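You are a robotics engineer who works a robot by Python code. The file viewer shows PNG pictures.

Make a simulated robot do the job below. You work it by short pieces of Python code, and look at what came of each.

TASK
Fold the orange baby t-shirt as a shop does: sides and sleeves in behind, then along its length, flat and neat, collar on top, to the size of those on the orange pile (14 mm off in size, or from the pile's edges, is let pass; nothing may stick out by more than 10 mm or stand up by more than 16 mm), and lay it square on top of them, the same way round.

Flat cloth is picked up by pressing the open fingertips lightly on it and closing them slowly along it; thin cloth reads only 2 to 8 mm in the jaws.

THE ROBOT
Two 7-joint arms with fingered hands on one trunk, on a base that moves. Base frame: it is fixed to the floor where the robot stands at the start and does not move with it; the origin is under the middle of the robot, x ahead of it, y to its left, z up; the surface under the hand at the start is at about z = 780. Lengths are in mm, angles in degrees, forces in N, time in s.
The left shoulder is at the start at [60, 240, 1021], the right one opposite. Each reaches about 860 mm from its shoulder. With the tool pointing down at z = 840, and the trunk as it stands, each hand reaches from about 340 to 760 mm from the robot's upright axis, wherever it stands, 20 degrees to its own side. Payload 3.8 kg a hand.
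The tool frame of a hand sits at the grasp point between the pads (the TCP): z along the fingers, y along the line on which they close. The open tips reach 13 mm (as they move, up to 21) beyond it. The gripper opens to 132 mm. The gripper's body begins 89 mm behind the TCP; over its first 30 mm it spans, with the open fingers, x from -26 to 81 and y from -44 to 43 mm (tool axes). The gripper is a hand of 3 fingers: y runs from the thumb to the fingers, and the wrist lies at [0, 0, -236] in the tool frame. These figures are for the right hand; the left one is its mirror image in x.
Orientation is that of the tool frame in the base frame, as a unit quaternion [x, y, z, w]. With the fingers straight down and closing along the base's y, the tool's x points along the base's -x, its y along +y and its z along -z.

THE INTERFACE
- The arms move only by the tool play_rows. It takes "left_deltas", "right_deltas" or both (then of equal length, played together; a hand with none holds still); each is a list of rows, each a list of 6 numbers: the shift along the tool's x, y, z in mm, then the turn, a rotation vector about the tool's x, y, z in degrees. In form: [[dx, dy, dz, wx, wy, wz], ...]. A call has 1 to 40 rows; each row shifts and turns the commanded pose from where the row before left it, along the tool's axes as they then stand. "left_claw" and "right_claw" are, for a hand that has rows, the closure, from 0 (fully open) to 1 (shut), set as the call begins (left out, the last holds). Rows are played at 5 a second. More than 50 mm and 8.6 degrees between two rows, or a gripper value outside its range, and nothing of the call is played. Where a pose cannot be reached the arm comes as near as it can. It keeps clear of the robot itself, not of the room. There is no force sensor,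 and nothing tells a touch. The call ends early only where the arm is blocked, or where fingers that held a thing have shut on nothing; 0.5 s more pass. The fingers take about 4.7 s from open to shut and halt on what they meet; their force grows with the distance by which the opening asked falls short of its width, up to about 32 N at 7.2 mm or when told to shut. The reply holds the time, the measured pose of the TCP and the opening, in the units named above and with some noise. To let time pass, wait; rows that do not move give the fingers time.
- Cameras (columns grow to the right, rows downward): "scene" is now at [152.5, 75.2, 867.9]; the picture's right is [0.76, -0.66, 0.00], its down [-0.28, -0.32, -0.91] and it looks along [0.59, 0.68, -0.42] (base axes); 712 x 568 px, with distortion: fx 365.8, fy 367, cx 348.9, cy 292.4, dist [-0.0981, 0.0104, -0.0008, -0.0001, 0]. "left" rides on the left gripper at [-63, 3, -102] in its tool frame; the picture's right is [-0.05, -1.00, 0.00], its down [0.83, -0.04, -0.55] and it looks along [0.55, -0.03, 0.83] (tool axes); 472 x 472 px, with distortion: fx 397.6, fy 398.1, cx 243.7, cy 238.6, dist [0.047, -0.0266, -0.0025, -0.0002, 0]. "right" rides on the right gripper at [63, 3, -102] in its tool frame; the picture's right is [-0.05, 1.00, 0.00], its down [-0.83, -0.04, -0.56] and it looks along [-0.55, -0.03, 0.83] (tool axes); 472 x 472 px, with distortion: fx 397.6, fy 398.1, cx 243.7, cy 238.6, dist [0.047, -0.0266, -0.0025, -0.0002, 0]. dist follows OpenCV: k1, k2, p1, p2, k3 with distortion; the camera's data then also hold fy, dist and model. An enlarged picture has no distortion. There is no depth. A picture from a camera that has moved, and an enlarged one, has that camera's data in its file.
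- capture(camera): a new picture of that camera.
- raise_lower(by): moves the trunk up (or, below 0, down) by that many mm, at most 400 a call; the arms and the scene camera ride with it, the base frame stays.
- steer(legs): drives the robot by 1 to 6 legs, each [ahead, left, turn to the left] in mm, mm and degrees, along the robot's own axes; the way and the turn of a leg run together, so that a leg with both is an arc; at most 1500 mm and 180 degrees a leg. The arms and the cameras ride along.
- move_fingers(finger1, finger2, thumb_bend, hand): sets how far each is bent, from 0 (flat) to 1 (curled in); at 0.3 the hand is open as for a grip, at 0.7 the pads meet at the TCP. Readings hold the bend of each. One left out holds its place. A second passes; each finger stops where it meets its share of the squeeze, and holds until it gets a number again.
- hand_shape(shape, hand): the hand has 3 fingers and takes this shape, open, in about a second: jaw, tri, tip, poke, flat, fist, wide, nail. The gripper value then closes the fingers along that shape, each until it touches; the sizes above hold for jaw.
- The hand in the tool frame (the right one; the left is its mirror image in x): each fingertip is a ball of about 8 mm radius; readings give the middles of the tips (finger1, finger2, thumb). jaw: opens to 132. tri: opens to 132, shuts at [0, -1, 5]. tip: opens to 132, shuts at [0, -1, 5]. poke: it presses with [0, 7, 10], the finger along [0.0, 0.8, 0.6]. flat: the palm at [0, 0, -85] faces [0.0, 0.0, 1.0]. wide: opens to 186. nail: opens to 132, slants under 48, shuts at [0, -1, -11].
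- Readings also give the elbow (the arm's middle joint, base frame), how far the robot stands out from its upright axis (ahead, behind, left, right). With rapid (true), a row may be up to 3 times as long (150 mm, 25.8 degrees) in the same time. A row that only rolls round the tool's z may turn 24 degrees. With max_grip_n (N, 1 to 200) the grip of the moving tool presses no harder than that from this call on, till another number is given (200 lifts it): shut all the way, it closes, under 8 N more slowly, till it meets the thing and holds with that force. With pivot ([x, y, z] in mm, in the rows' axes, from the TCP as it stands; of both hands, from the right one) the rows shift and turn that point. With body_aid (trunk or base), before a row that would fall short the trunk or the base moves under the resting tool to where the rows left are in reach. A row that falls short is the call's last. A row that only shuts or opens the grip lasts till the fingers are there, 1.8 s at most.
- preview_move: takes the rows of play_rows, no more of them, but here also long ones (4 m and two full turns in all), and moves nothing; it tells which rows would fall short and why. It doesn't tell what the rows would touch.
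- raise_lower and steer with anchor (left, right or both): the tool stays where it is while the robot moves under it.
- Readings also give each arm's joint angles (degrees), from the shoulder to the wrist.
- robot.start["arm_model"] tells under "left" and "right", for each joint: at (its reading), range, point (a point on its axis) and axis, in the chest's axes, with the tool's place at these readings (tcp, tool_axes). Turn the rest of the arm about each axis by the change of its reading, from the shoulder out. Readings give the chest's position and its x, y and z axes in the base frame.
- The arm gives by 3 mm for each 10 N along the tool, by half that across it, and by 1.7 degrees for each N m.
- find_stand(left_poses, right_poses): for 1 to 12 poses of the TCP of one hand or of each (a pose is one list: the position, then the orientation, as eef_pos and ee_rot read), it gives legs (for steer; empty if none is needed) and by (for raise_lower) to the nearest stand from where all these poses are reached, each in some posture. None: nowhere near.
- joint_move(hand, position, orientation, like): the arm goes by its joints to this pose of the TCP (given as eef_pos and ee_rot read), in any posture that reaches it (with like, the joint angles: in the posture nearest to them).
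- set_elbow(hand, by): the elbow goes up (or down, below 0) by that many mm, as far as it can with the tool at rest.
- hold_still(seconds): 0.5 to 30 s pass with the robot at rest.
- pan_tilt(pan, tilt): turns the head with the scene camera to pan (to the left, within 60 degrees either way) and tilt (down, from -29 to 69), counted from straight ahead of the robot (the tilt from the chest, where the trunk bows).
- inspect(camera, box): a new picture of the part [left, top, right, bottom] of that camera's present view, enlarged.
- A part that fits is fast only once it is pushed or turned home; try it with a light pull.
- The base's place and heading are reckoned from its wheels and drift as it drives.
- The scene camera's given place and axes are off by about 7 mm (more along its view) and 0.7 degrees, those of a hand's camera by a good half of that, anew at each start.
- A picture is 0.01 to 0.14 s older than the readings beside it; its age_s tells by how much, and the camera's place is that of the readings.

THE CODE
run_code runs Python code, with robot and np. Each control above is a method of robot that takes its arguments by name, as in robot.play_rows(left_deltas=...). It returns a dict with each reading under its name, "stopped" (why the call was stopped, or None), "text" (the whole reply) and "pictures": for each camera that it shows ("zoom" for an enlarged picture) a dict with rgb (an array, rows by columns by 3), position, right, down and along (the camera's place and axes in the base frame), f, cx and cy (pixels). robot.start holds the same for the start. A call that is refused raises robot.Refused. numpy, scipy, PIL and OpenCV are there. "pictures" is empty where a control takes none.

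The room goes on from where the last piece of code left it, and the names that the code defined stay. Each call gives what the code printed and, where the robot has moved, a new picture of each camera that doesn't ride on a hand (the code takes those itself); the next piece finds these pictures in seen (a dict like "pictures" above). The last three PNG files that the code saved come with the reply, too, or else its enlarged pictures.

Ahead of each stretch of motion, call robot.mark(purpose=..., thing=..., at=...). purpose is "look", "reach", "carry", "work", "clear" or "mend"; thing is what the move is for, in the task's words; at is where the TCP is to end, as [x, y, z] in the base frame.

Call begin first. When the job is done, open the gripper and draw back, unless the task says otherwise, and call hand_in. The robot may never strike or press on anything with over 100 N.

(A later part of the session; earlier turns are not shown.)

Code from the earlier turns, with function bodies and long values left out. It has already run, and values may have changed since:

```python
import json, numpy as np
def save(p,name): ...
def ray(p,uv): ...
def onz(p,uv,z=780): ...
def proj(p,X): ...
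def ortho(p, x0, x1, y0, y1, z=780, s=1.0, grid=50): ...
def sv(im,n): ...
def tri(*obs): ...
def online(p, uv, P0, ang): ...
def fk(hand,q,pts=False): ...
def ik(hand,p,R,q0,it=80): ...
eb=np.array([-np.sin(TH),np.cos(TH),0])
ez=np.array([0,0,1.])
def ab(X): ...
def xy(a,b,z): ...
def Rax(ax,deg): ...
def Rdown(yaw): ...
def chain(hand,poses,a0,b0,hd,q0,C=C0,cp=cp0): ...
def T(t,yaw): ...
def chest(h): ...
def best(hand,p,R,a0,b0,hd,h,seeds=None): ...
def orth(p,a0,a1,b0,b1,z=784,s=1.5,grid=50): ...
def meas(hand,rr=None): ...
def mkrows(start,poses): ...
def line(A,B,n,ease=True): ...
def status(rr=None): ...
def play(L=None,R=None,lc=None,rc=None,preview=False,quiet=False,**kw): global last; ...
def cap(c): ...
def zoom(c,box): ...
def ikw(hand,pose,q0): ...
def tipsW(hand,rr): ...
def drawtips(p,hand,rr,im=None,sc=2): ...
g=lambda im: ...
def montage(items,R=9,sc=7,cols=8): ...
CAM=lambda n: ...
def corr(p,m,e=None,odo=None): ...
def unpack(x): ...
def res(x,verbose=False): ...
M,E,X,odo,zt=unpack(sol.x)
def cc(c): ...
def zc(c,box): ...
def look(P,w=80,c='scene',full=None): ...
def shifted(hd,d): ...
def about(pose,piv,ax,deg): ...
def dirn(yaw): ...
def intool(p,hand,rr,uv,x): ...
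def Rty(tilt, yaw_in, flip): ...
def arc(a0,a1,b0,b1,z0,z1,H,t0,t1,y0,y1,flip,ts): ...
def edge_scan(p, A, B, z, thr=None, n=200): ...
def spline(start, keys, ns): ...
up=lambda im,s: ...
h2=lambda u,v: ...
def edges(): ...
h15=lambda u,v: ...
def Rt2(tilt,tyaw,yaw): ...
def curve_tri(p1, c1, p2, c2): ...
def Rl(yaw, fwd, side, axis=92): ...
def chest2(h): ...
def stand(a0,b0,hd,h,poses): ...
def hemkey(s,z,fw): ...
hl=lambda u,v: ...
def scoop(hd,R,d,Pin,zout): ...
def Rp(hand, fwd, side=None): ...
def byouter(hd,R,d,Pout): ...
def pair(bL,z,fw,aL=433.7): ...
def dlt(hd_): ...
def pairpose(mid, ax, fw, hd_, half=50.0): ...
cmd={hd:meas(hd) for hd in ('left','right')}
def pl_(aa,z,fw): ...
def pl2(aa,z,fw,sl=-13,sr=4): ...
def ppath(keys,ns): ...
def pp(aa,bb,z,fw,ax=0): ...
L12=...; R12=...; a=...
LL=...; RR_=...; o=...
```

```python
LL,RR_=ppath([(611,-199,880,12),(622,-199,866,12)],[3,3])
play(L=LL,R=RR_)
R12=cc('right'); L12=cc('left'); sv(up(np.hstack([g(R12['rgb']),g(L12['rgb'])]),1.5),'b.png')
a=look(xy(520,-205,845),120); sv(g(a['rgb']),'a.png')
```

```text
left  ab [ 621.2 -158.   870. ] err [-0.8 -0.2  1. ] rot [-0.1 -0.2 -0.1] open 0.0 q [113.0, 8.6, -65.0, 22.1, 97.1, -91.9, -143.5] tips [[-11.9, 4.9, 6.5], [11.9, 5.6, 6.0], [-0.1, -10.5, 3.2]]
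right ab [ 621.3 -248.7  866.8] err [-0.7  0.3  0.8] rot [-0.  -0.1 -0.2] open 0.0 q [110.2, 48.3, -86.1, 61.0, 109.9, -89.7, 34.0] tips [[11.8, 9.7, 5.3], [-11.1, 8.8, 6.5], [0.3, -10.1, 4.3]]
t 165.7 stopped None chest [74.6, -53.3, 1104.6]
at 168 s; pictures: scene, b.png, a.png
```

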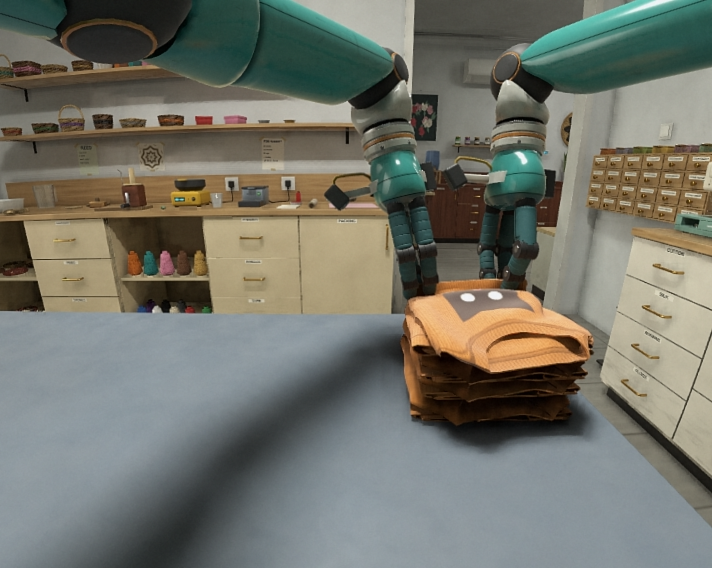

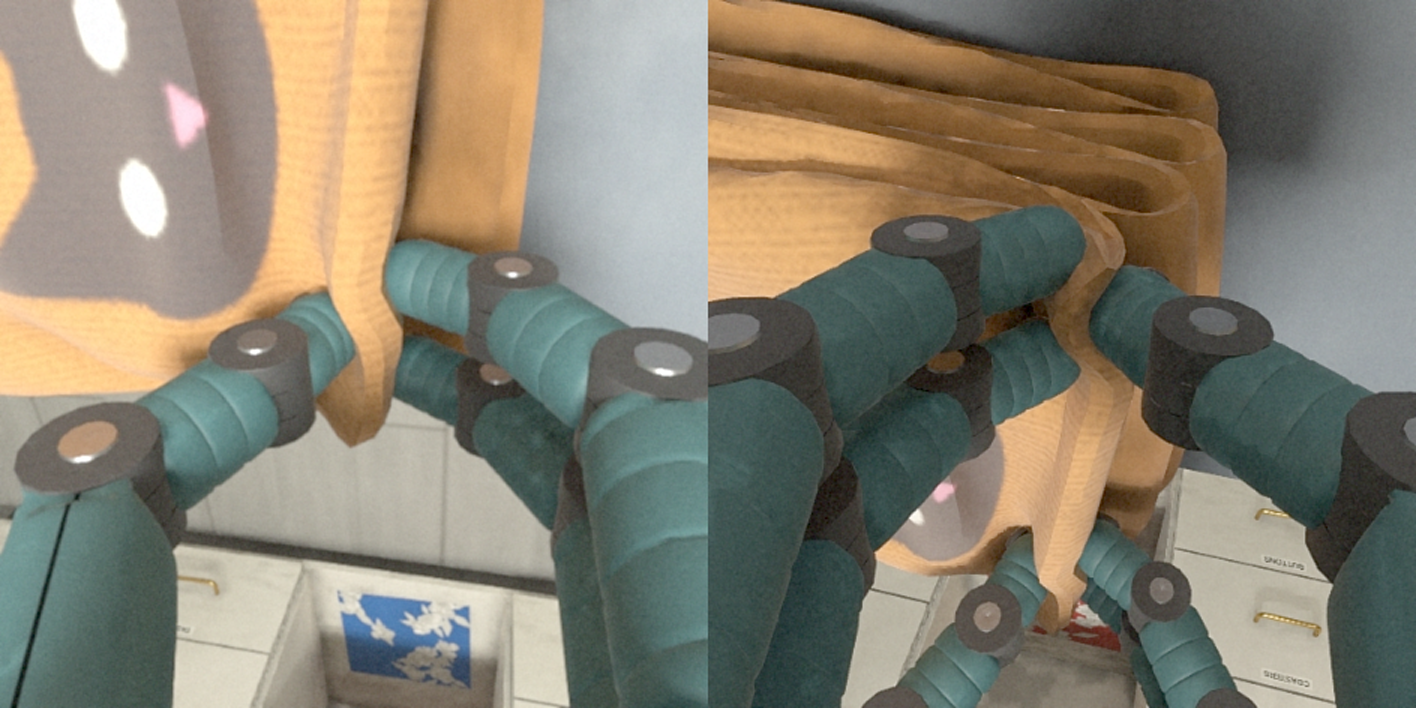

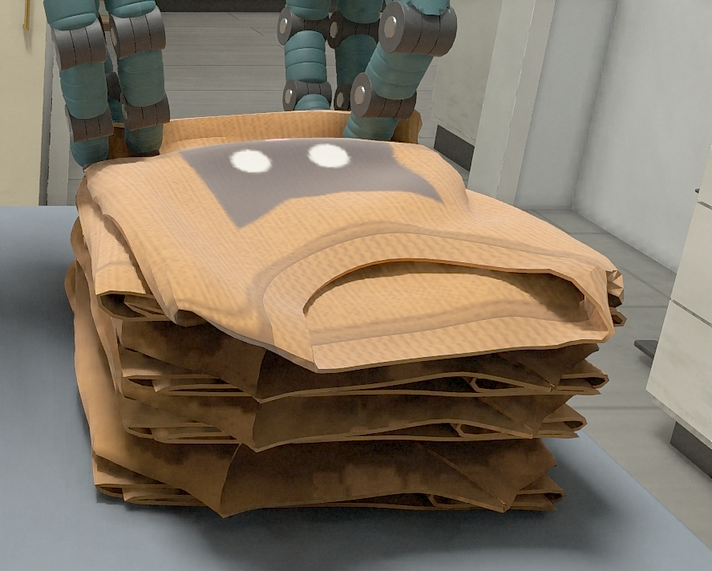

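```python
for z in (836,840,844,848): print(z,'neckL',ab(onz(a,(316,371),z))[0],'shL',ab(onz(a,(176,318),z+4))[0],'neckR',ab(onz(a,(612,338),z+4))[0],'shR',ab(onz(a,(621,275),z+12))[0],'hemL',ab(onz(a,(100,293),z+4))[0],'hemR',ab(onz(a,(624,318),z))[0])
print('pile: neckL',ab(onz(a,(258,401),829.5))[0],'neckR',ab(onz(a,(557,388),832))[0],'hemR',ab(onz(a,(608,378),826.3))[0],'hemL',ab(onz(a,(122,378),826.5))[0],'bneckL',ab(onz(a,(224,517),789))[0])
print('eyes',ab(tri((a,(250,161)),(R12,h15(101,25)))[0]),ab(tri((a,(329,156)),(R12,h15(143,197)))[0]))
sv(np.hstack([orth(L12,480,680,-300,-100,z=845,s=3,grid=10),orth(R12,480,680,-300,-100,z=845,s=3,grid=10)]),'a.png')
```

```text
836 neckL [ 475.2 -183.2  836. ] shL [ 500.5 -147.9  840. ] neckR [ 486.8 -277.6  840. ] shR [ 513.8 -296.9  848. ] hemL [ 518.1 -127.   840. ] hemR [ 506.7 -295.8  836. ]
840 neckL [ 468.6 -180.2  840. ] shL [ 493.1 -145.7  844. ] neckR [ 479.7 -272.   844. ] shR [ 505.6 -290.4  852. ] hemL [ 510.2 -125.3  844. ] hemR [ 499.3 -289.9  840. ]
844 neckL [ 462.1 -177.1  844. ] shL [ 485.7 -143.6  848. ] neckR [ 472.6 -266.4  848. ] shR [ 497.4 -284.   856. ] hemL [ 502.3 -123.7  848. ] hemR [ 492. -284.  844.]
848 neckL [ 455.5 -174.1  848. ] shL [ 478.3 -141.4  852. ] neckR [ 465.6 -260.8  852. ] shR [ 489.1 -277.5  860. ] hemL [ 494.4 -122.1  852. ] hemR [ 484.6 -278.   848. ]
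pile: neckL [ 469.7 -165.   829.5] neckR [ 471.9 -253.2  832. ] hemR [ 486.4 -279.2  826.3] hemL [ 487.3 -129.   826.5] bneckL [ 469.6 -158.9  789. ]
eyes [ 572.7 -190.1  867.1] [ 573.4 -219.7  868.3]
at 168 s; pictures: a.png
```

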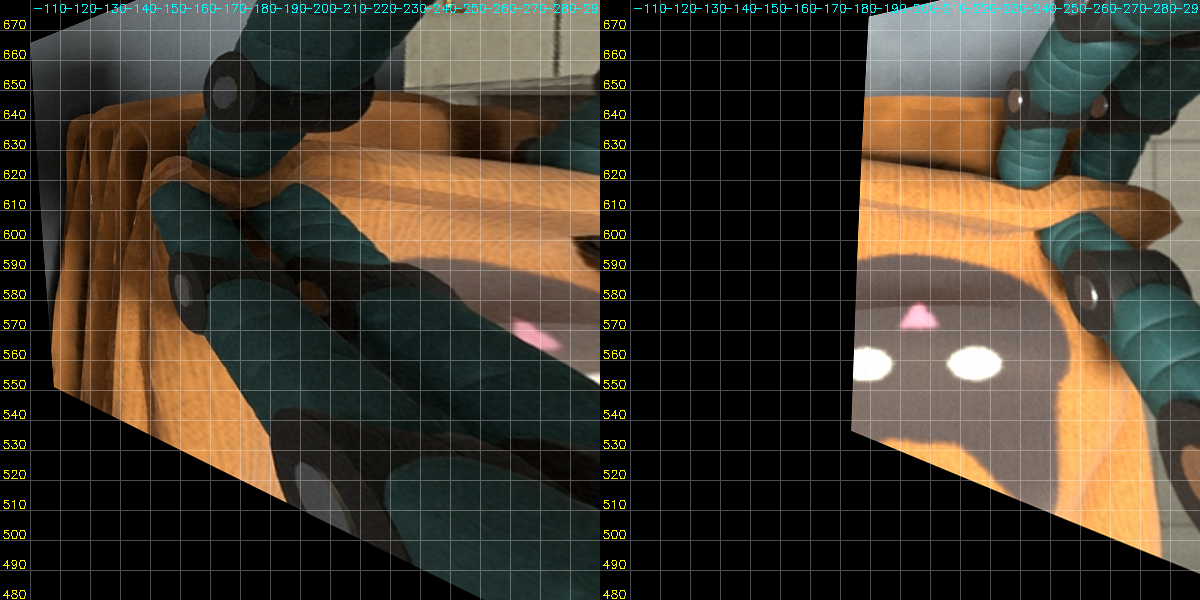

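```python
robot.mark(purpose='clear',thing='folded t-shirt on the orange pile',at=list(xy(648,-249,874)))
LL,RR_=ppath([(632,-199,870,5),(646,-199,874,-2)],[4,4])
o=play(L=LL,R=RR_,preview=True)
if 'every row is in reach' in o['text']:
    play(L=LL,R=RR_,lc=0.8,rc=0.8,max_grip_n=200)
    R12=cc('right'); L12=cc('left'); sv(up(np.hstack([g(R12['rgb']),g(L12['rgb'])]),1.5),'b.png')
    a=look(xy(520,-205,845),120); sv(g(a['rgb']),'a.png')
```

```text
every row is in reach
left fingertips at the last pose, as now bent (base frame): [[657.0, -34.0, 868.0], [661.0, -57.0, 874.0], [675.0, -42.0, 874.0]]
right fingertips at the last pose, as now bent (base frame): [[687.0, -119.0, 870.0], [690.0, -143.0, 868.0], [670.0, -134.0, 869.0]]
left  ab [ 646.  -157.8  877.3] err [0.  0.  0.3] rot [ 0.  -0.1 -0. ] open 28.2 q [111.0, 19.9, -69.8, 48.5, 91.5, -80.0, -127.4] tips [[-11.9, 21.7, 4.6], [12.4, 22.5, 4.5], [-0.2, -22.9, 3.8]]
right ab [ 645.7 -249.   874.6] err [-0.3 -0.   0.6] rot [-0.   0.1  0.2] open 28.6 q [110.9, 54.5, -85.6, 73.8, 101.2, -78.1, 41.3] tips [[12.0, 22.0, 4.6], [-11.9, 21.6, 5.3], [-0.5, -22.5, 3.7]]
t 171.3 stopped None chest [75.5, -53.2, 1104.3]
at 174 s; pictures: scene, b.png, a.png
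```

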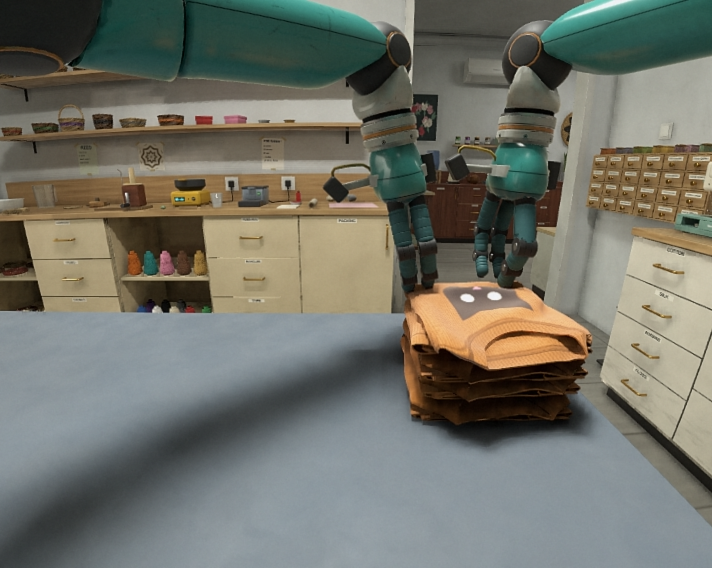

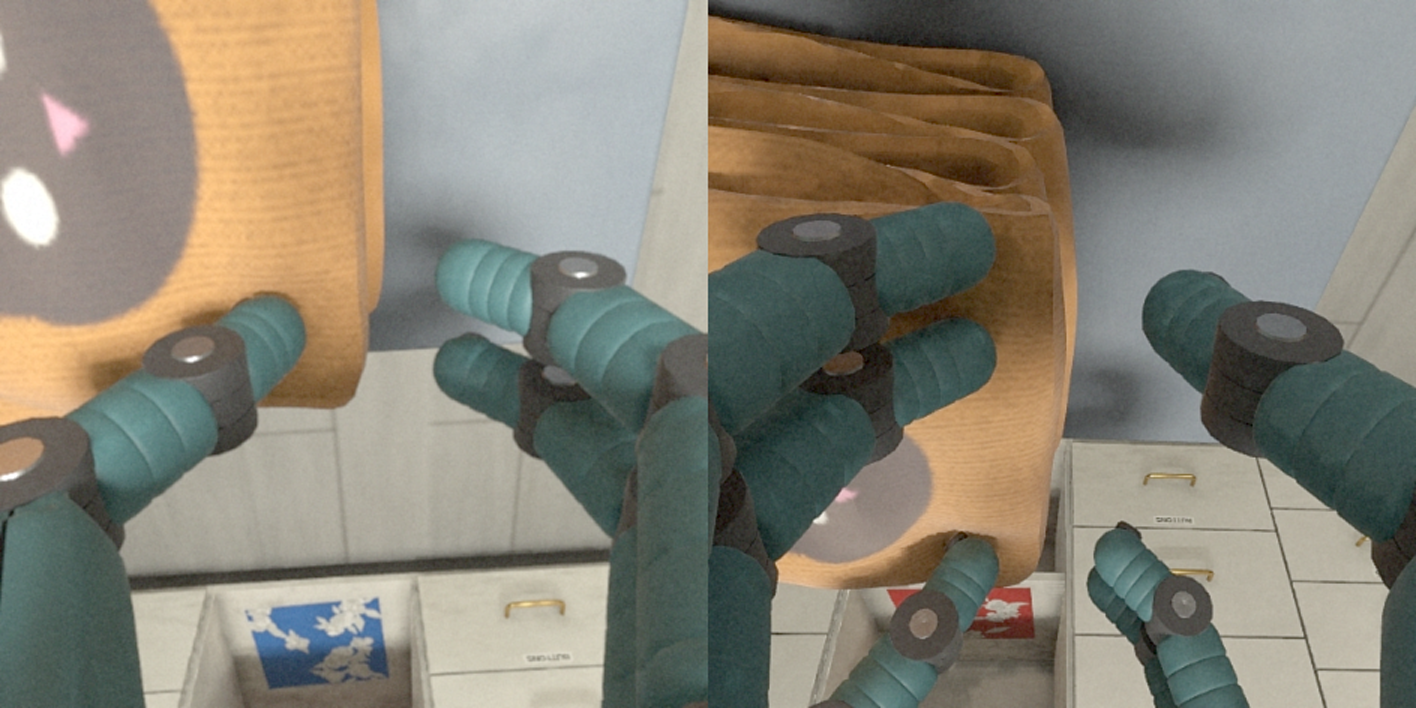

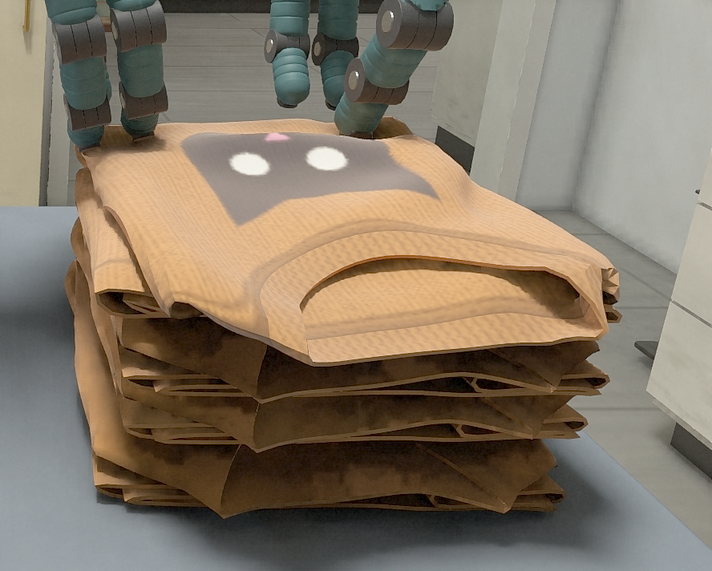

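```python
robot.mark(purpose='work',thing='press the fold of the t-shirt flat',at=list(xy(646,-249,861)))
play(L=line(cmd['left'],shifted('left',-ez*13),3)+[shifted('left',-ez*13)],R=line(cmd['right'],shifted('right',-ez*13),3)+[shifted('right',-ez*13)])
robot.mark(purpose='clear',thing='folded t-shirt on the orange pile',at=list(xy(560,-225,985)))
KL=[(cmd['left'][0]+ez*30,cmd['left'][1]),(xy(600,-110,950),Rl(-180,-2,-12,0)),(xy(555,-60,985),Rl(-180,0,-6,0))]
KR=[(cmd['right'][0]+ez*30,cmd['right'][1]),(xy(605,-232,950),Rl(0,-1,6,0)),(xy(560,-205,985),Rl(0,0,12,0))]
LL=spline(cmd['left'],KL,[3,5,4]); RR_=spline(cmd['right'],KR,[3,5,4])
o=play(L=LL,R=RR_,preview=True)
if 'every row is in reach' in o['text']:
    play(L=LL,R=RR_,lc=0.2,rc=0.2)
    R13=cc('right'); L13=cc('left'); sv(up(np.hstack([g(R13['rgb']),g(L13['rgb'])]),1.5),'b.png')
    a=look(xy(520,-205,845),120); sv(g(a['rgb']),'a.png')
```

```text
left  ab [ 645.4 -157.4  867.2] err [-0.6  0.4  3.2] rot [-0.1 -0.  -0. ] open 27.2 q [110.1, 19.5, -69.8, 48.2, 91.1, -79.3, -127.8] tips [[-12.6, 20.5, 3.1], [12.2, 20.3, 4.5], [-0.2, -22.9, 3.8]]
right ab [ 644.9 -249.1  863.7] err [-1.1 -0.1  2.7] rot [-0.   0.3  0.1] open 26.9 q [110.9, 54.1, -87.5, 73.4, 101.9, -76.4, 41.0] tips [[12.0, 22.0, 4.6], [-11.9, 21.6, 5.3], [0.5, -22.2, 3.8]]
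t 175.9 stopped None chest [74.3, -53.2, 1104.1]
every row is in reach
left fingertips at the last pose, as now bent (base frame): [[535.0, 45.0, 979.0], [539.0, 22.0, 980.0], [579.0, 41.0, 981.0]]
right fingertips at the last pose, as now bent (base frame): [[607.0, -88.0, 983.0], [611.0, -111.0, 978.0], [565.0, -107.0, 981.0]]
left  ab [554.9 -59.7 985.4] err [-0.1  0.3  0.4] rot [-0.4 -0.1  0.2] open 106.4 q [115.1, 42.6, -65.4, 85.7, 98.5, -95.0, -109.0] tips [[-11.9, 61.4, 5.3], [12.2, 60.9, 5.1], [0.2, -62.1, 4.1]]
right ab [ 559.3 -204.4  985.2] err [-0.7  0.6  0.2] rot [-0.1 -0.  -0.2] open 106.1 q [119.7, 65.3, -80.4, 94.3, 112.2, -81.8, 54.4] tips [[11.9, 59.9, 6.0], [-11.6, 60.7, 4.9], [0.4, -61.5, 3.6]]
t 179.4 stopped None chest [75.4, -53.1, 1103.7]
at 179 s; pictures: scene, b.png, a.png
```

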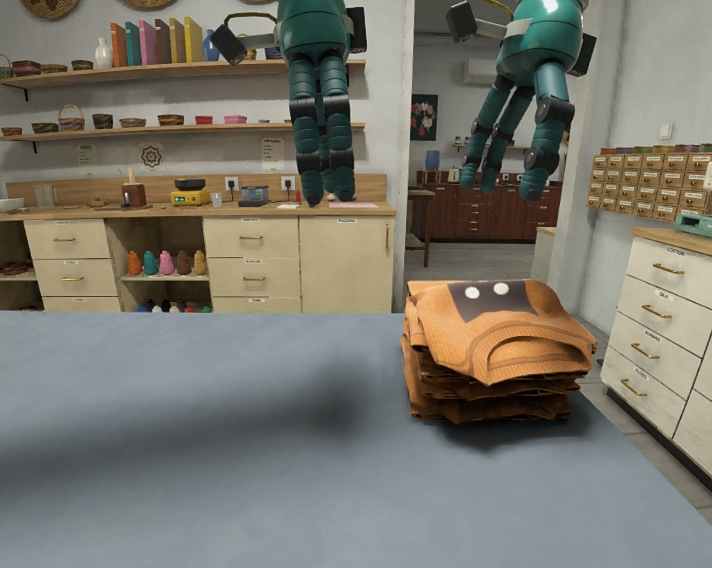

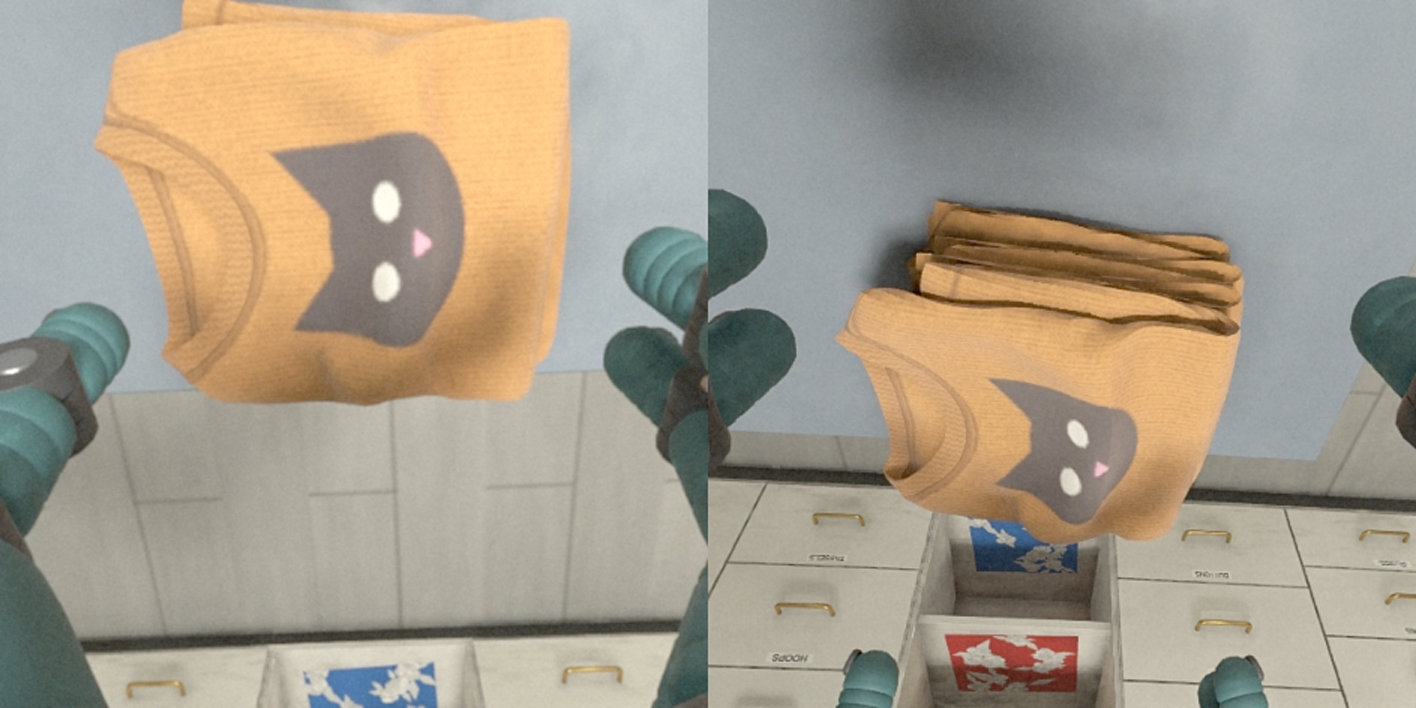

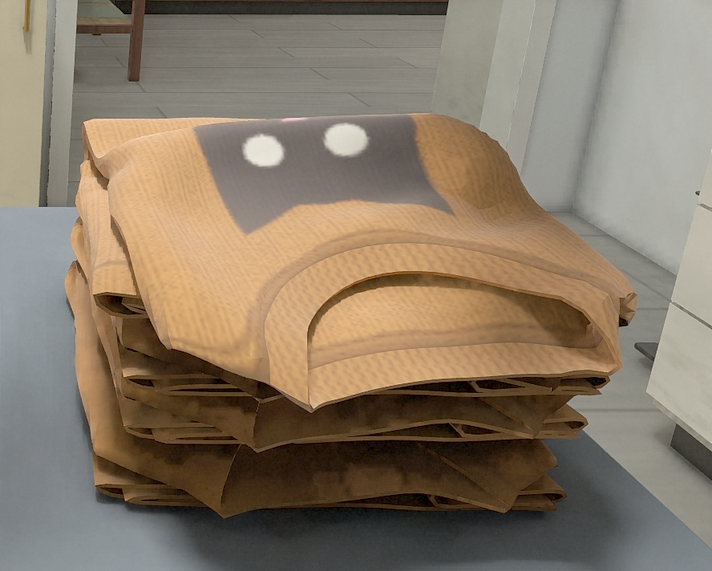

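```python
def rep(D):
    out={}
    for nm,o in D.items():
        t=tri(*o); out[nm]=ab(t[0]); print(f'{nm:8s}',ab(t[0]),t[1])
    return out
F=rep({'neckL':[(a,(312,409)),(R13,h15(95,146))],'neckR':[(a,(620,368)),(R13,h15(163,354))],'shL':[(a,(168,347)),(R13,h15(118,52))],'shR':[(a,(634,297)),(R13,h15(215,400))],
'farL':[(a,(85,121)),(R13,h15(566,18))],'farR':[(a,(435,114)),(R13,h15(527,398))],'eyeL':[(a,(264,150)),(R13,h15(386,201))],'eyeR':[(a,(346,140)),(R13,h15(386,282))],
'earL':[(a,(246,235)),(R13,h15(271,152))],'earR':[(a,(455,215)),(R13,h15(294,330))]})
print('with left camera')
F2=rep({'neckL':[(a,(312,409)),(L13,hl(836,338))],'shL':[(a,(168,347)),(L13,hl(862,291))],'hemL':[(a,(94,293)),(L13,hl(926,263))],'farL':[(a,(85,121)),(L13,hl(1238,330))],'eyeL':[(a,(264,150)),(L13,hl(1078,433))],'eyeR':[(a,(346,140)),(L13,hl(1070,481))],'bhemL':[(a,(96,486)),(L13,hl(937,202))],'phemL':[(a,(122,378)),(L13,hl(917,254))]})
sv(np.hstack([orth(R13,420,680,-310,-100,z=850,s=3,grid=10),orth(L13,420,680,-310,-100,z=850,s=3,grid=10)]),'a.png')
zl=look(xy(550,-140,835),150,'left',L13); sv(up(g(zl['rgb']),2),'b.png')
```

```text
neckL    [ 444.6 -167.1  843.3] [1.9, 1.9]
neckR    [ 456.8 -256.4  847.5] [1.2, 1.2]
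shL      [ 464.5 -134.4  850.5] [1.2, 1.2]
shR      [ 480.6 -275.5  857. ] [0.3, 0.3]
farL     [ 625.1 -135.6  867.8] [2.2, 2.2]
farR     [ 617.6 -278.4  871.4] [4.3, 4.3]
eyeL     [ 561.8 -190.3  875.4] [1.8, 1.8]
eyeR     [ 560.5 -219.5  879.4] [1.5, 1.5]
earL     [ 518.9 -171.8  860.6] [1.7, 1.7]
earR     [ 521.2 -241.3  866.2] [1.2, 1.2]
with left camera
neckL    [ 447.4 -174.6  844.9] [5.4, 5.4]
shL      [ 467.1 -140.9  852.3] [5.7, 5.7]
hemL     [ 496.6 -124.7  853.8] [5.0, 5.0]
farL     [ 630.2 -142.1  868.4] [4.2, 4.2]
eyeL     [ 565.3 -197.4  878.5] [5.7, 5.7]
eyeR     [ 563.3 -226.2  883.5] [6.2, 6.2]
bhemL    [ 489.1 -128.5  788.8] [5.8, 5.8]
phemL    [ 487.  -133.8  830.2] [6.0, 6.0]
at 179 s; pictures: a.png, b.png
```

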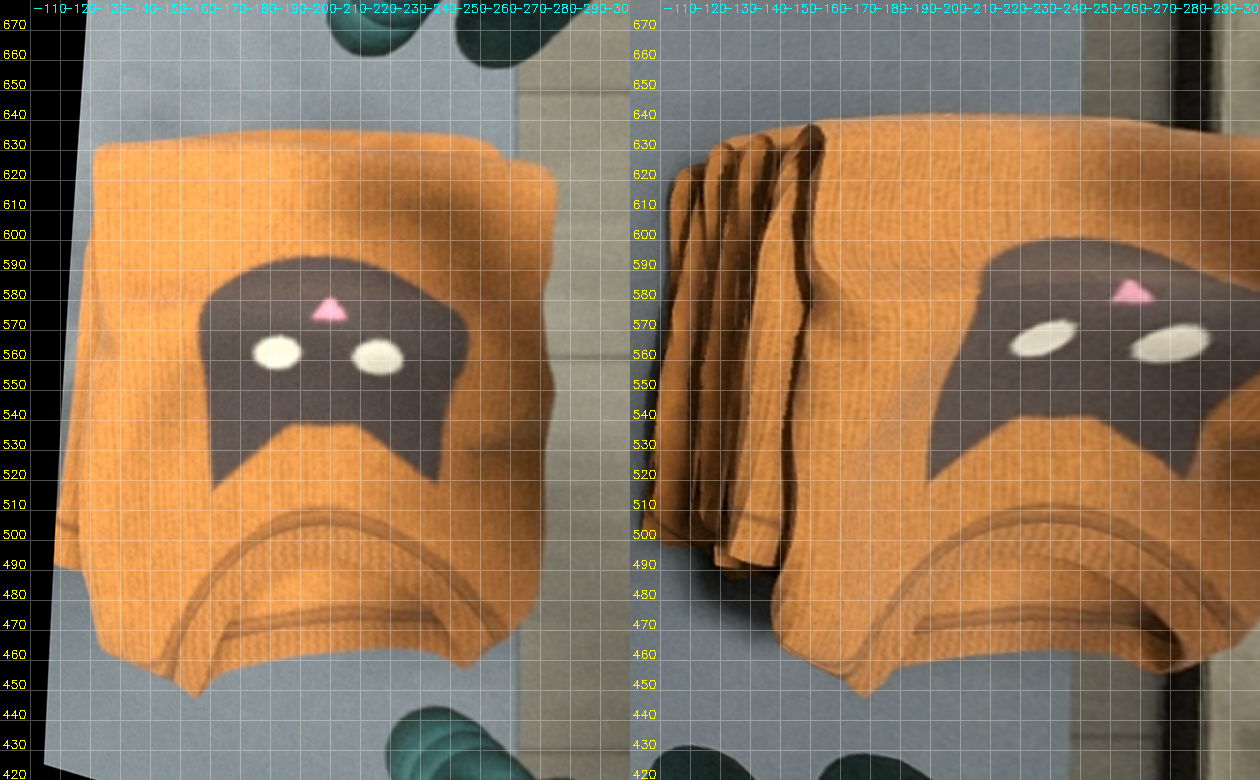

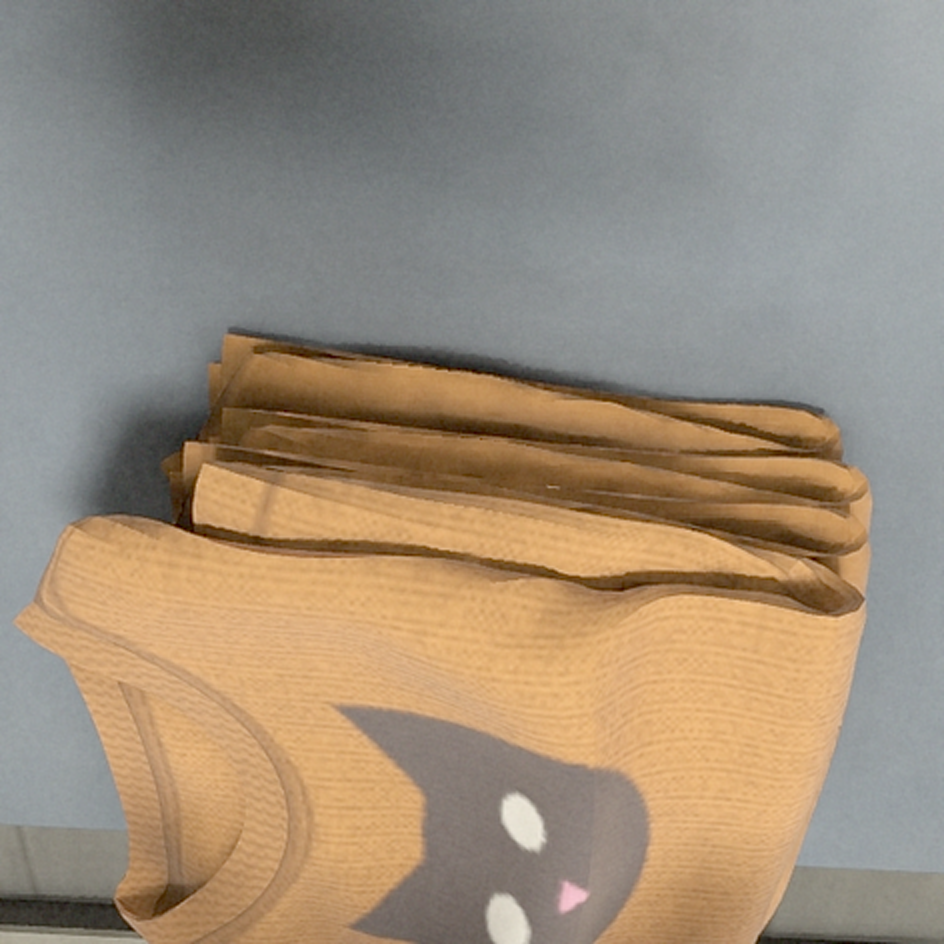

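```python
robot.mark(purpose='mend',thing='square the folded t-shirt on the pile',at=list(xy(600,-250,868)))
def pq(aL,aR,z,zl=None,bL=-162,bR=-249): return (xy(aL,bL,(zl or z)+4),Rl(-180,0,-13,0)),(xy(aR,bR,z),Rl(0,0,4,0))
def qpath(keys,ns):
    K=[pq(*k) for k in keys]
    return spline(cmd['left'],[k[0] for k in K],ns),spline(cmd['right'],[k[1] for k in K],ns)
LL,RR_=qpath([(578,575,925,930,-150,-245),(582,577,896),(583,578,871)],[8,4,4])
o=play(L=LL,R=RR_,preview=True)
if 'every row is in reach' in o['text']:
    play(L=LL[:12],R=RR_[:12],lc=0.7,rc=0.7,quiet=True)
    play(L=LL[12:],R=RR_[12:])
    R14=cc('right'); L14=cc('left'); sv(up(np.hstack([g(R14['rgb']),g(L14['rgb'])]),1.5),'b.png')
    a=look(xy(520,-205,845),120); sv(g(a['rgb']),'a.png')
```

```text
every row is in reach
left fingertips at the last pose, as now bent (base frame): [[540.0, -58.0, 867.0], [545.0, -81.0, 873.0], [664.0, -48.0, 871.0]]
right fingertips at the last pose, as now bent (base frame): [[669.0, -122.0, 866.0], [674.0, -146.0, 866.0], [551.0, -155.0, 867.0]]
left  ab [ 583.4 -161.9  875. ] err [0.4 0.1 0. ] rot [0.2 0.2 0.1] open 39.4 q [107.9, 25.7, -69.1, 68.5, 90.3, -81.0, -114.0] tips [[-11.8, 27.1, 5.4], [11.8, 27.7, 5.3], [0.7, -29.5, 4.3]]
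right ab [ 578.3 -249.2  871.6] err [ 0.3 -0.2  0.6] rot [-0.1  0.2 -0.2] open 40.1 q [110.9, 62.4, -87.0, 92.0, 101.2, -76.4, 51.4] tips [[12.3, 28.7, 5.8], [-12.5, 27.0, 4.6], [0.6, -27.7, 4.1]]
t 183.4 stopped None chest [74.6, -53.4, 1105.3]
at 184 s; pictures: scene, b.png, a.png
```

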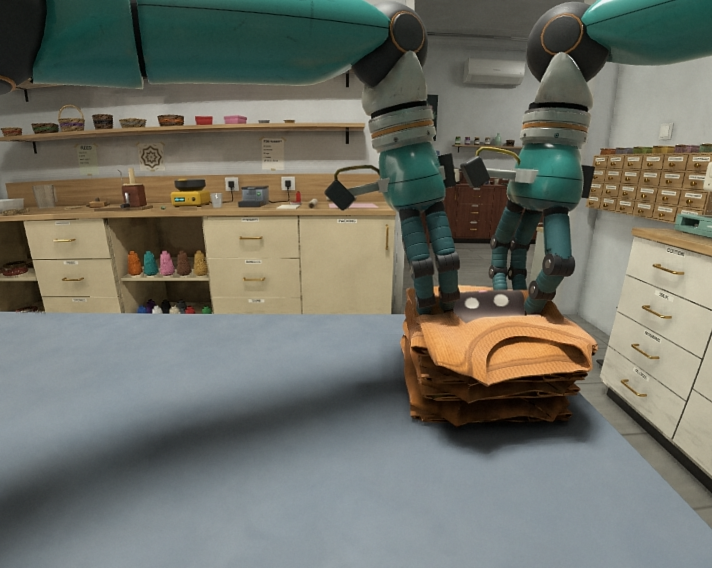

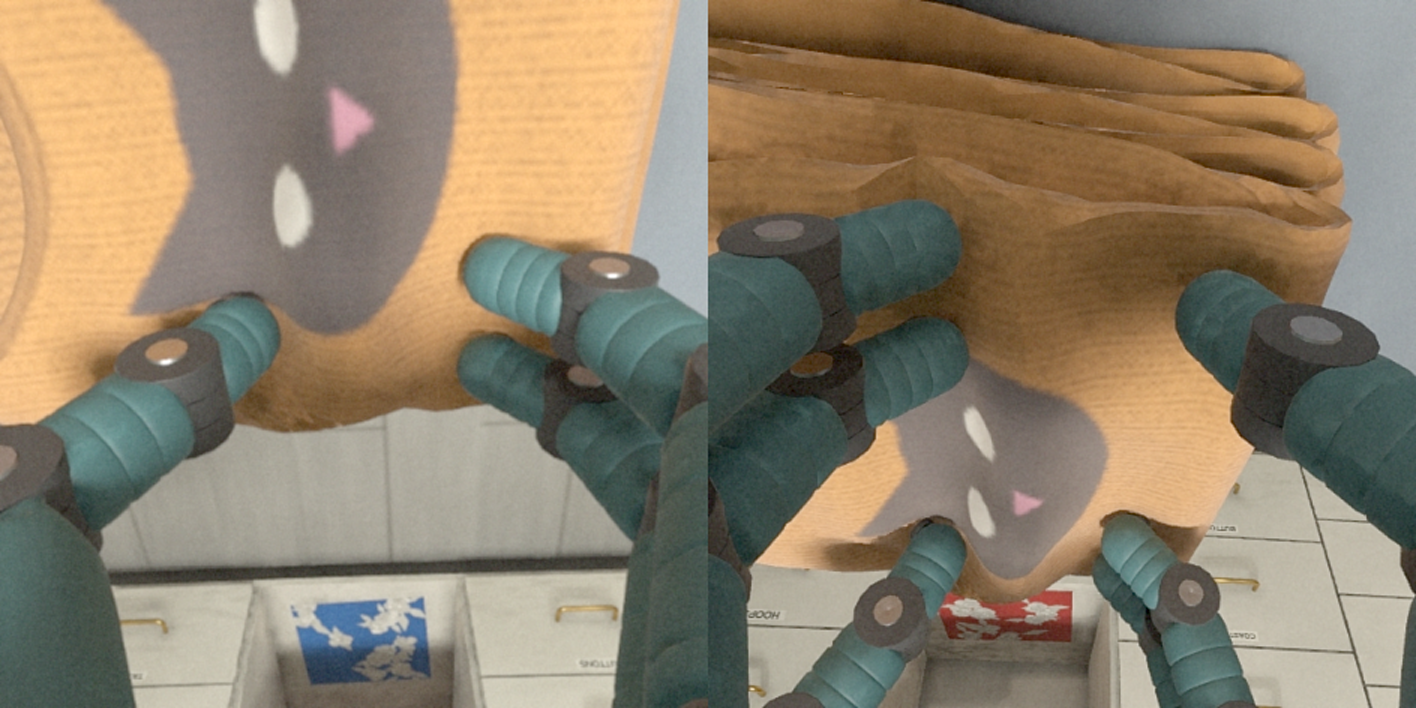

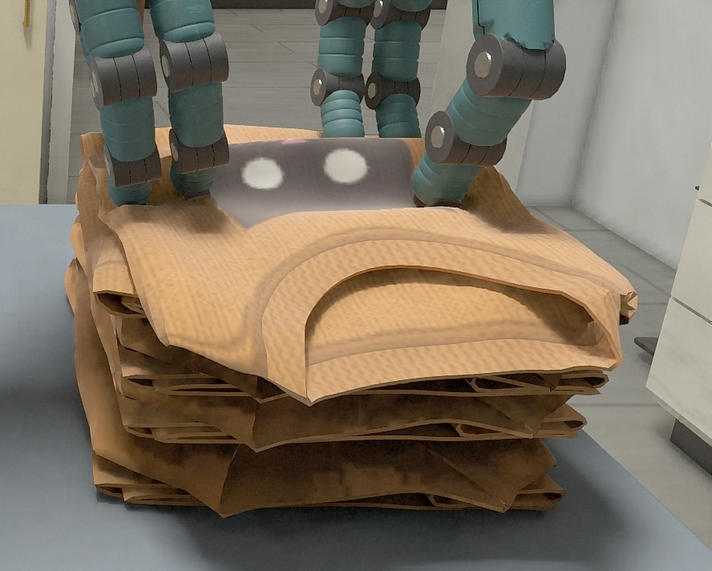

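```python
LL,RR_=qpath([(592,585,870,868),(603,593,869.5,867.5)],[4,4])
play(L=LL[:4],R=RR_[:4],quiet=True)
play(L=LL[4:],R=RR_[4:],lc=0.66,rc=0.64)
R14=cc('right'); L14=cc('left'); sv(up(np.hstack([g(R14['rgb']),g(L14['rgb'])]),1.5),'b.png')
a=look(xy(520,-205,845),120); sv(g(a['rgb']),'a.png')
```

```text
left  ab [ 602.7 -161.7  872.4] err [-0.3  0.3  0.9] rot [0.2 0.2 0.1] open 46.2 q [108.3, 23.4, -68.8, 61.7, 90.5, -81.2, -118.7] tips [[-12.5, 31.3, 4.5], [12.4, 30.7, 5.6], [-0.6, -32.9, 4.3]]
right ab [ 592.9 -249.1  870.2] err [-0.1 -0.1  0.7] rot [-0.1  0.3 -0.2] open 47.9 q [110.5, 60.5, -86.6, 87.7, 101.5, -77.0, 49.0] tips [[12.0, 30.9, 5.0], [-12.0, 32.0, 4.8], [-0.2, -31.4, 3.4]]
t 187.2 stopped None chest [74.5, -53.4, 1105.3]
at 187 s; pictures: scene, b.png, a.png
```

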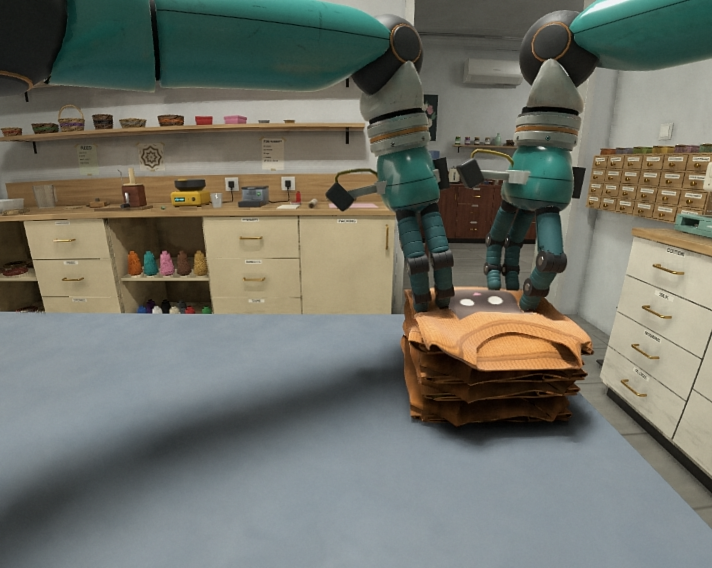

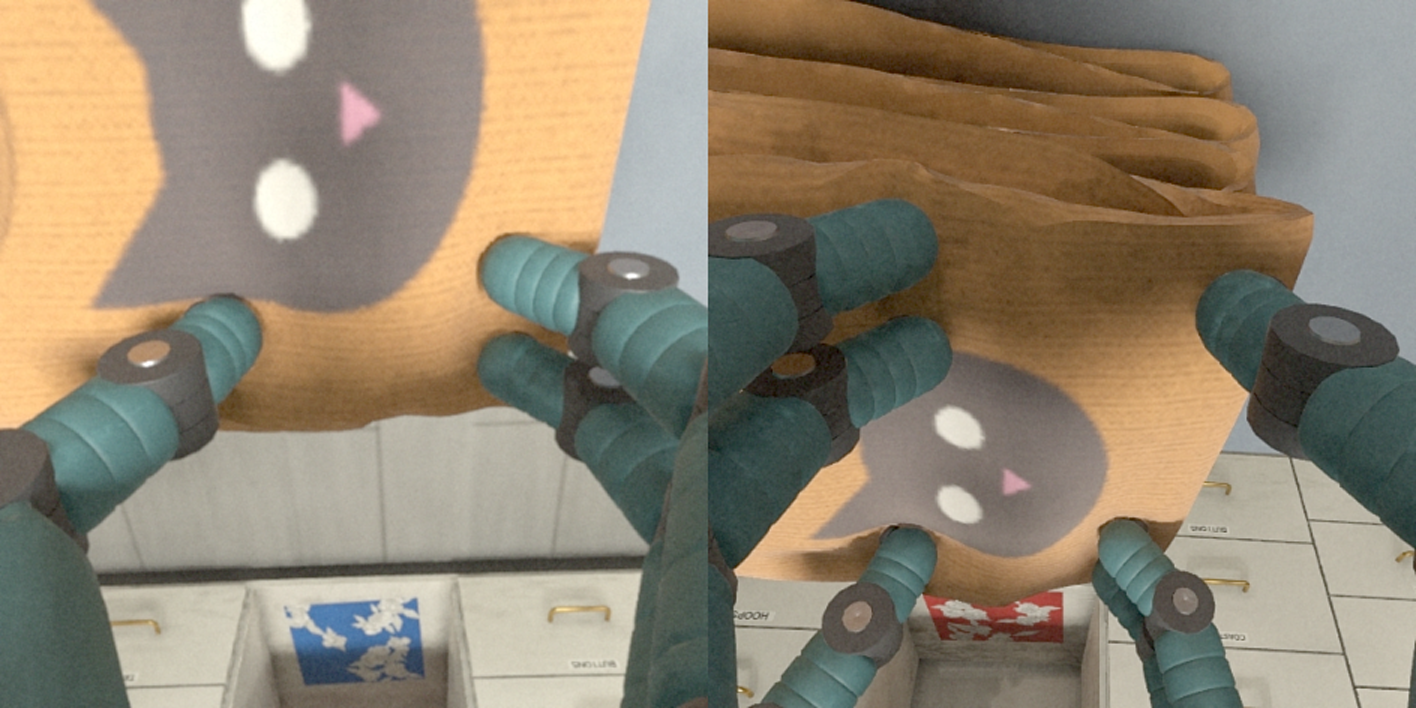

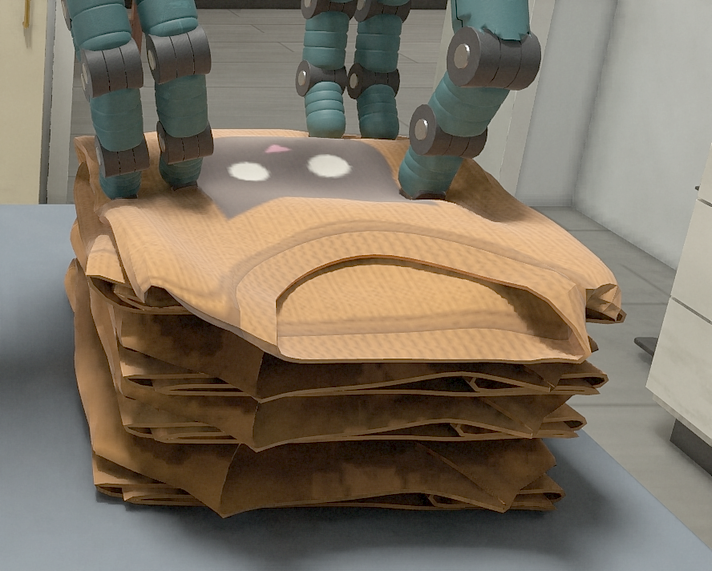

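```python
status()
print(cmd)
```

```text
left  ab [ 602.7 -161.7  872.4] err [-0.3  0.3  0.9] rot [0.2 0.2 0.1] open 46.2 q [108.3, 23.4, -68.8, 61.7, 90.5, -81.2, -118.7] tips [[-12.5, 31.3, 4.5], [12.4, 30.7, 5.6], [-0.6, -32.9, 4.3]]
right ab [ 592.9 -249.1  870.2] err [-0.1 -0.1  0.7] rot [-0.1  0.3 -0.2] open 47.9 q [110.5, 60.5, -86.6, 87.7, 101.5, -77.0, 49.0] tips [[12.0, 30.9, 5.0], [-12.0, 32.0, 4.8], [-0.2, -31.4, 3.4]]
t 187.2 stopped None chest [74.5, -53.4, 1105.3]
{'left': (array([622. , -54.8, 871.5]), array([[ 0.2, -1. ,  0. ],
       [-1. , -0.2, -0.2],
       [ 0.2,  0. , -1. ]])), 'right': (array([ 627.2, -142.2,  869.5]), array([[-0.2,  1. , -0. ],
       [ 1. ,  0.2,  0.1],
       [ 0.1, -0. , -1. ]]))}
at 187 s; pictures: none, as the robot has not moved
```

```python
robot.mark(purpose='clear',thing='orange baby t-shirt',at=list(map(float,xy(560,-205,985))))
L=line(cmd['left'],shifted('left',[0,0,40]),4); R=line(cmd['right'],shifted('right',[0,0,40]),4)
play(L=L,R=R,quiet=True)
L=line(cmd['left'],(xy(555,-60,990),Rl(-180,0,-6,0)),6); R=line(cmd['right'],(xy(560,-200,995),Rl(0,0,12,0)),6)
play(L=L,R=R,lc=0.2,rc=0.2)
a=look(xy(520,-205,845),120); Rr=cc('right'); Ll=cc('left')
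sv(a['rgb'],'a.png'); sv(np.hstack([up(g(Ll['rgb']),1.5),up(g(Rr['rgb']),1.5)]),'b.png')
sv(g(orth(Rr,420,680,-310,-100,z=855,s=3,grid=10)),'c.png')
```

```text
left  ab [555.  -59.9 990.1] err [0.  0.1 0.1] rot [-0.1 -0.2  0.3] open 103.7 q [115.5, 42.5, -65.4, 85.3, 98.8, -95.4, -109.2] tips [[-11.5, 61.6, 4.8], [12.8, 61.3, 4.2], [-0.3, -62.1, 5.6]]
right ab [ 559.8 -199.5  995.2] err [-0.2  0.5  0.2] rot [-0.2 -0.1 -0.1] open 102.3 q [119.9, 64.4, -79.0, 93.5, 112.1, -83.3, 55.0] tips [[11.5, 60.9, 4.8], [-11.1, 61.0, 4.6], [-0.5, -61.8, 3.8]]
t 190.3 stopped None chest [75.0, -53.4, 1104.7]
at 190 s; pictures: scene, a.png, b.png, c.png
```

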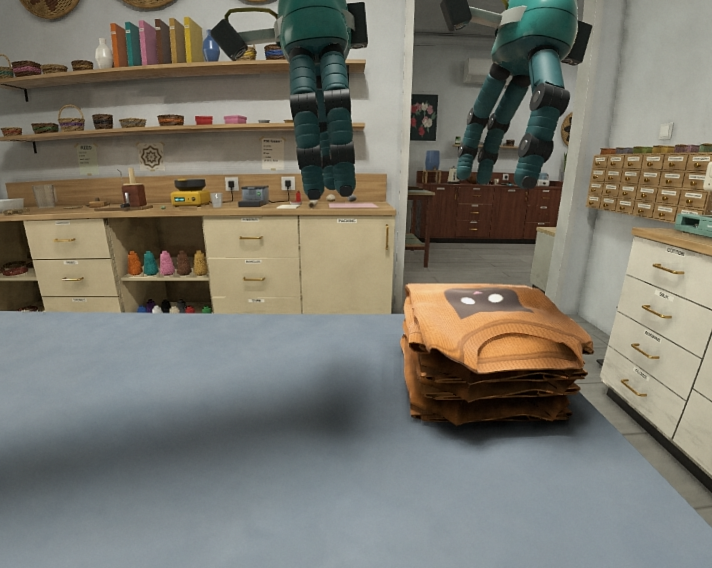

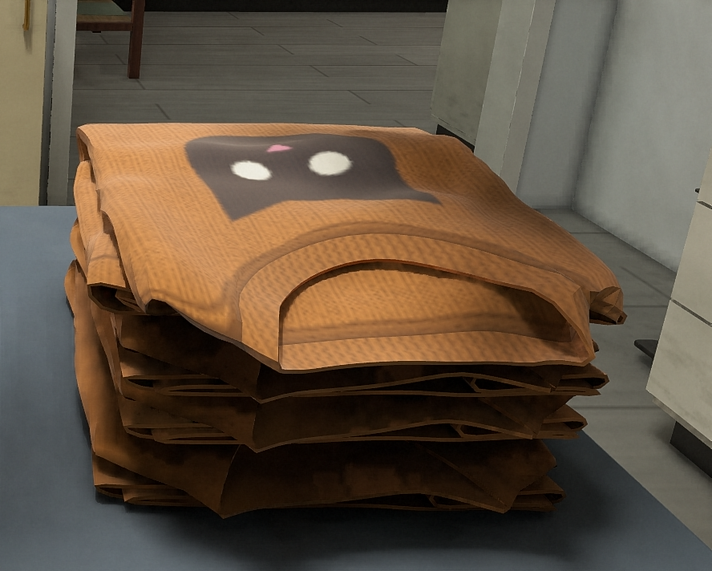

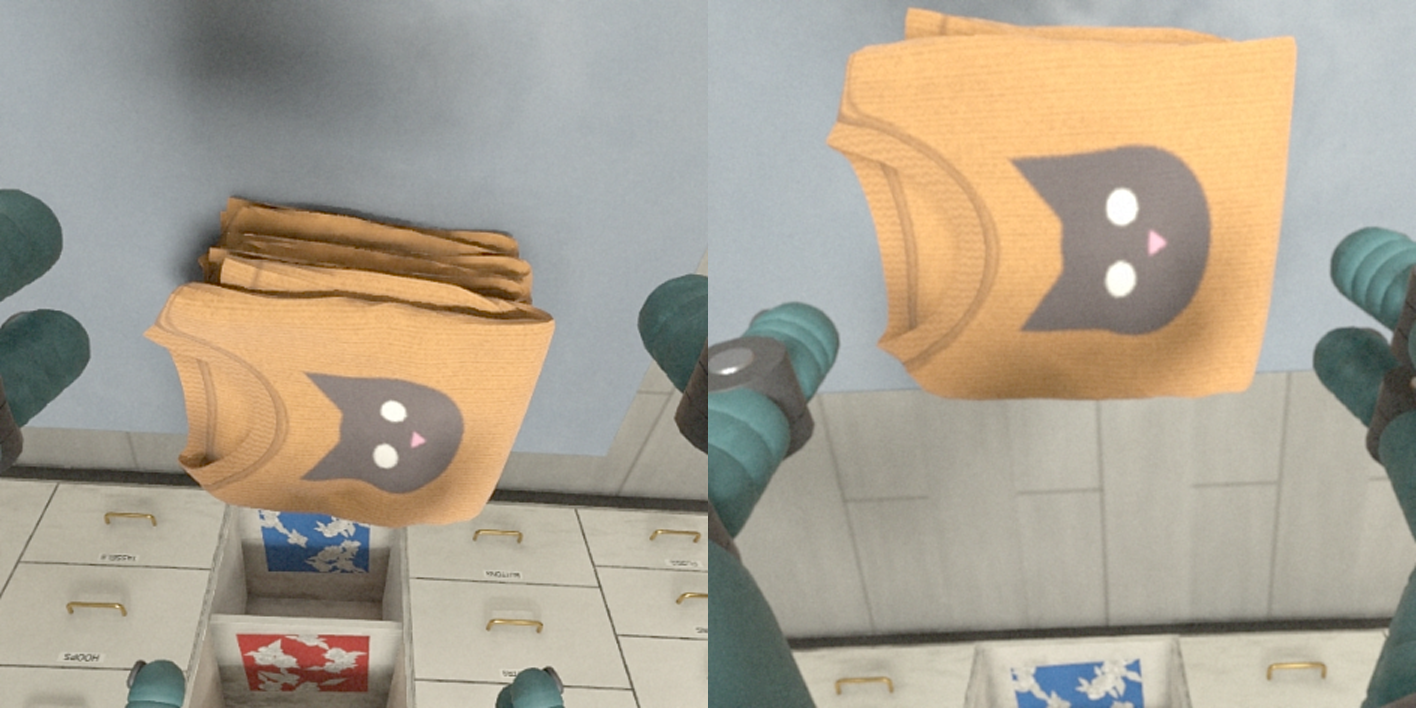

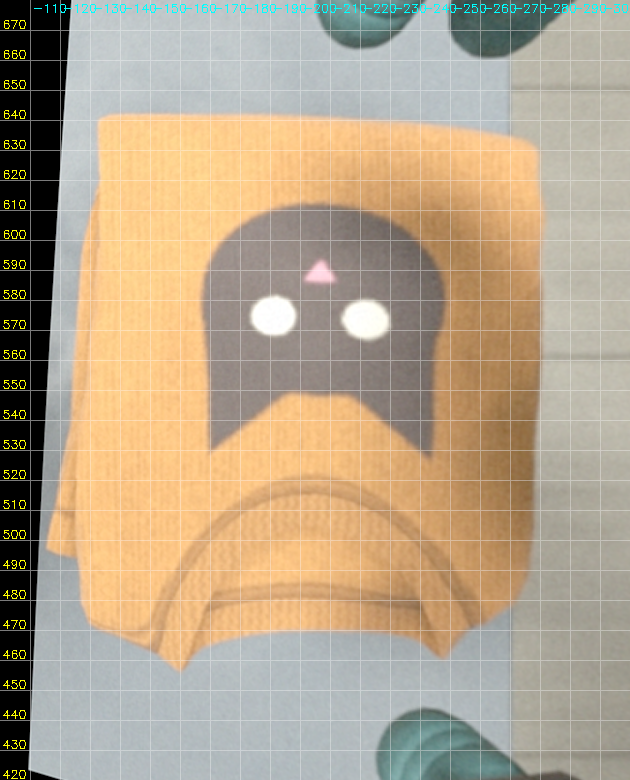

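```python
print({k:np.round(ab(v),1) if np.ndim(v)==1 and len(v)==3 else v for k,v in X.items() if k.startswith('P')})
zl=zc('left',[80,110,390,370]); zr=zc('right',[60,0,420,290])
print(zl['rgb'].shape,zr['rgb'].shape)
sv(up(g(a['rgb']),2),'a.png'); sv(up(g(zl['rgb']),2),'b.png'); sv(up(g(zr['rgb']),2),'c.png')
```

```text
{'PbhemL': array([ 488.5, -125.1,  785.7]), 'PbneckL': array([ 469.9, -160.3,  788.7]), 'PbneckR': array([ 467. , -245.6,  791.4]), 'PflapR': array([ 478.9, -235.5,  828.7]), 'PhemL': array([ 486.9, -131.8,  826.5]), 'PhemR': array([ 484.8, -281.3,  826.3]), 'PneckL': array([ 469. , -167. ,  829.5]), 'PneckR': array([ 468.6, -252.6,  832.2]), 'PshL': array([ 494.5, -132.9,  832.8]), 'PshR': array([ 489.9, -279.9,  833.7])}
(472, 472, 3) (472, 472, 3)
at 190 s; pictures: a.png, b.png, c.png
```

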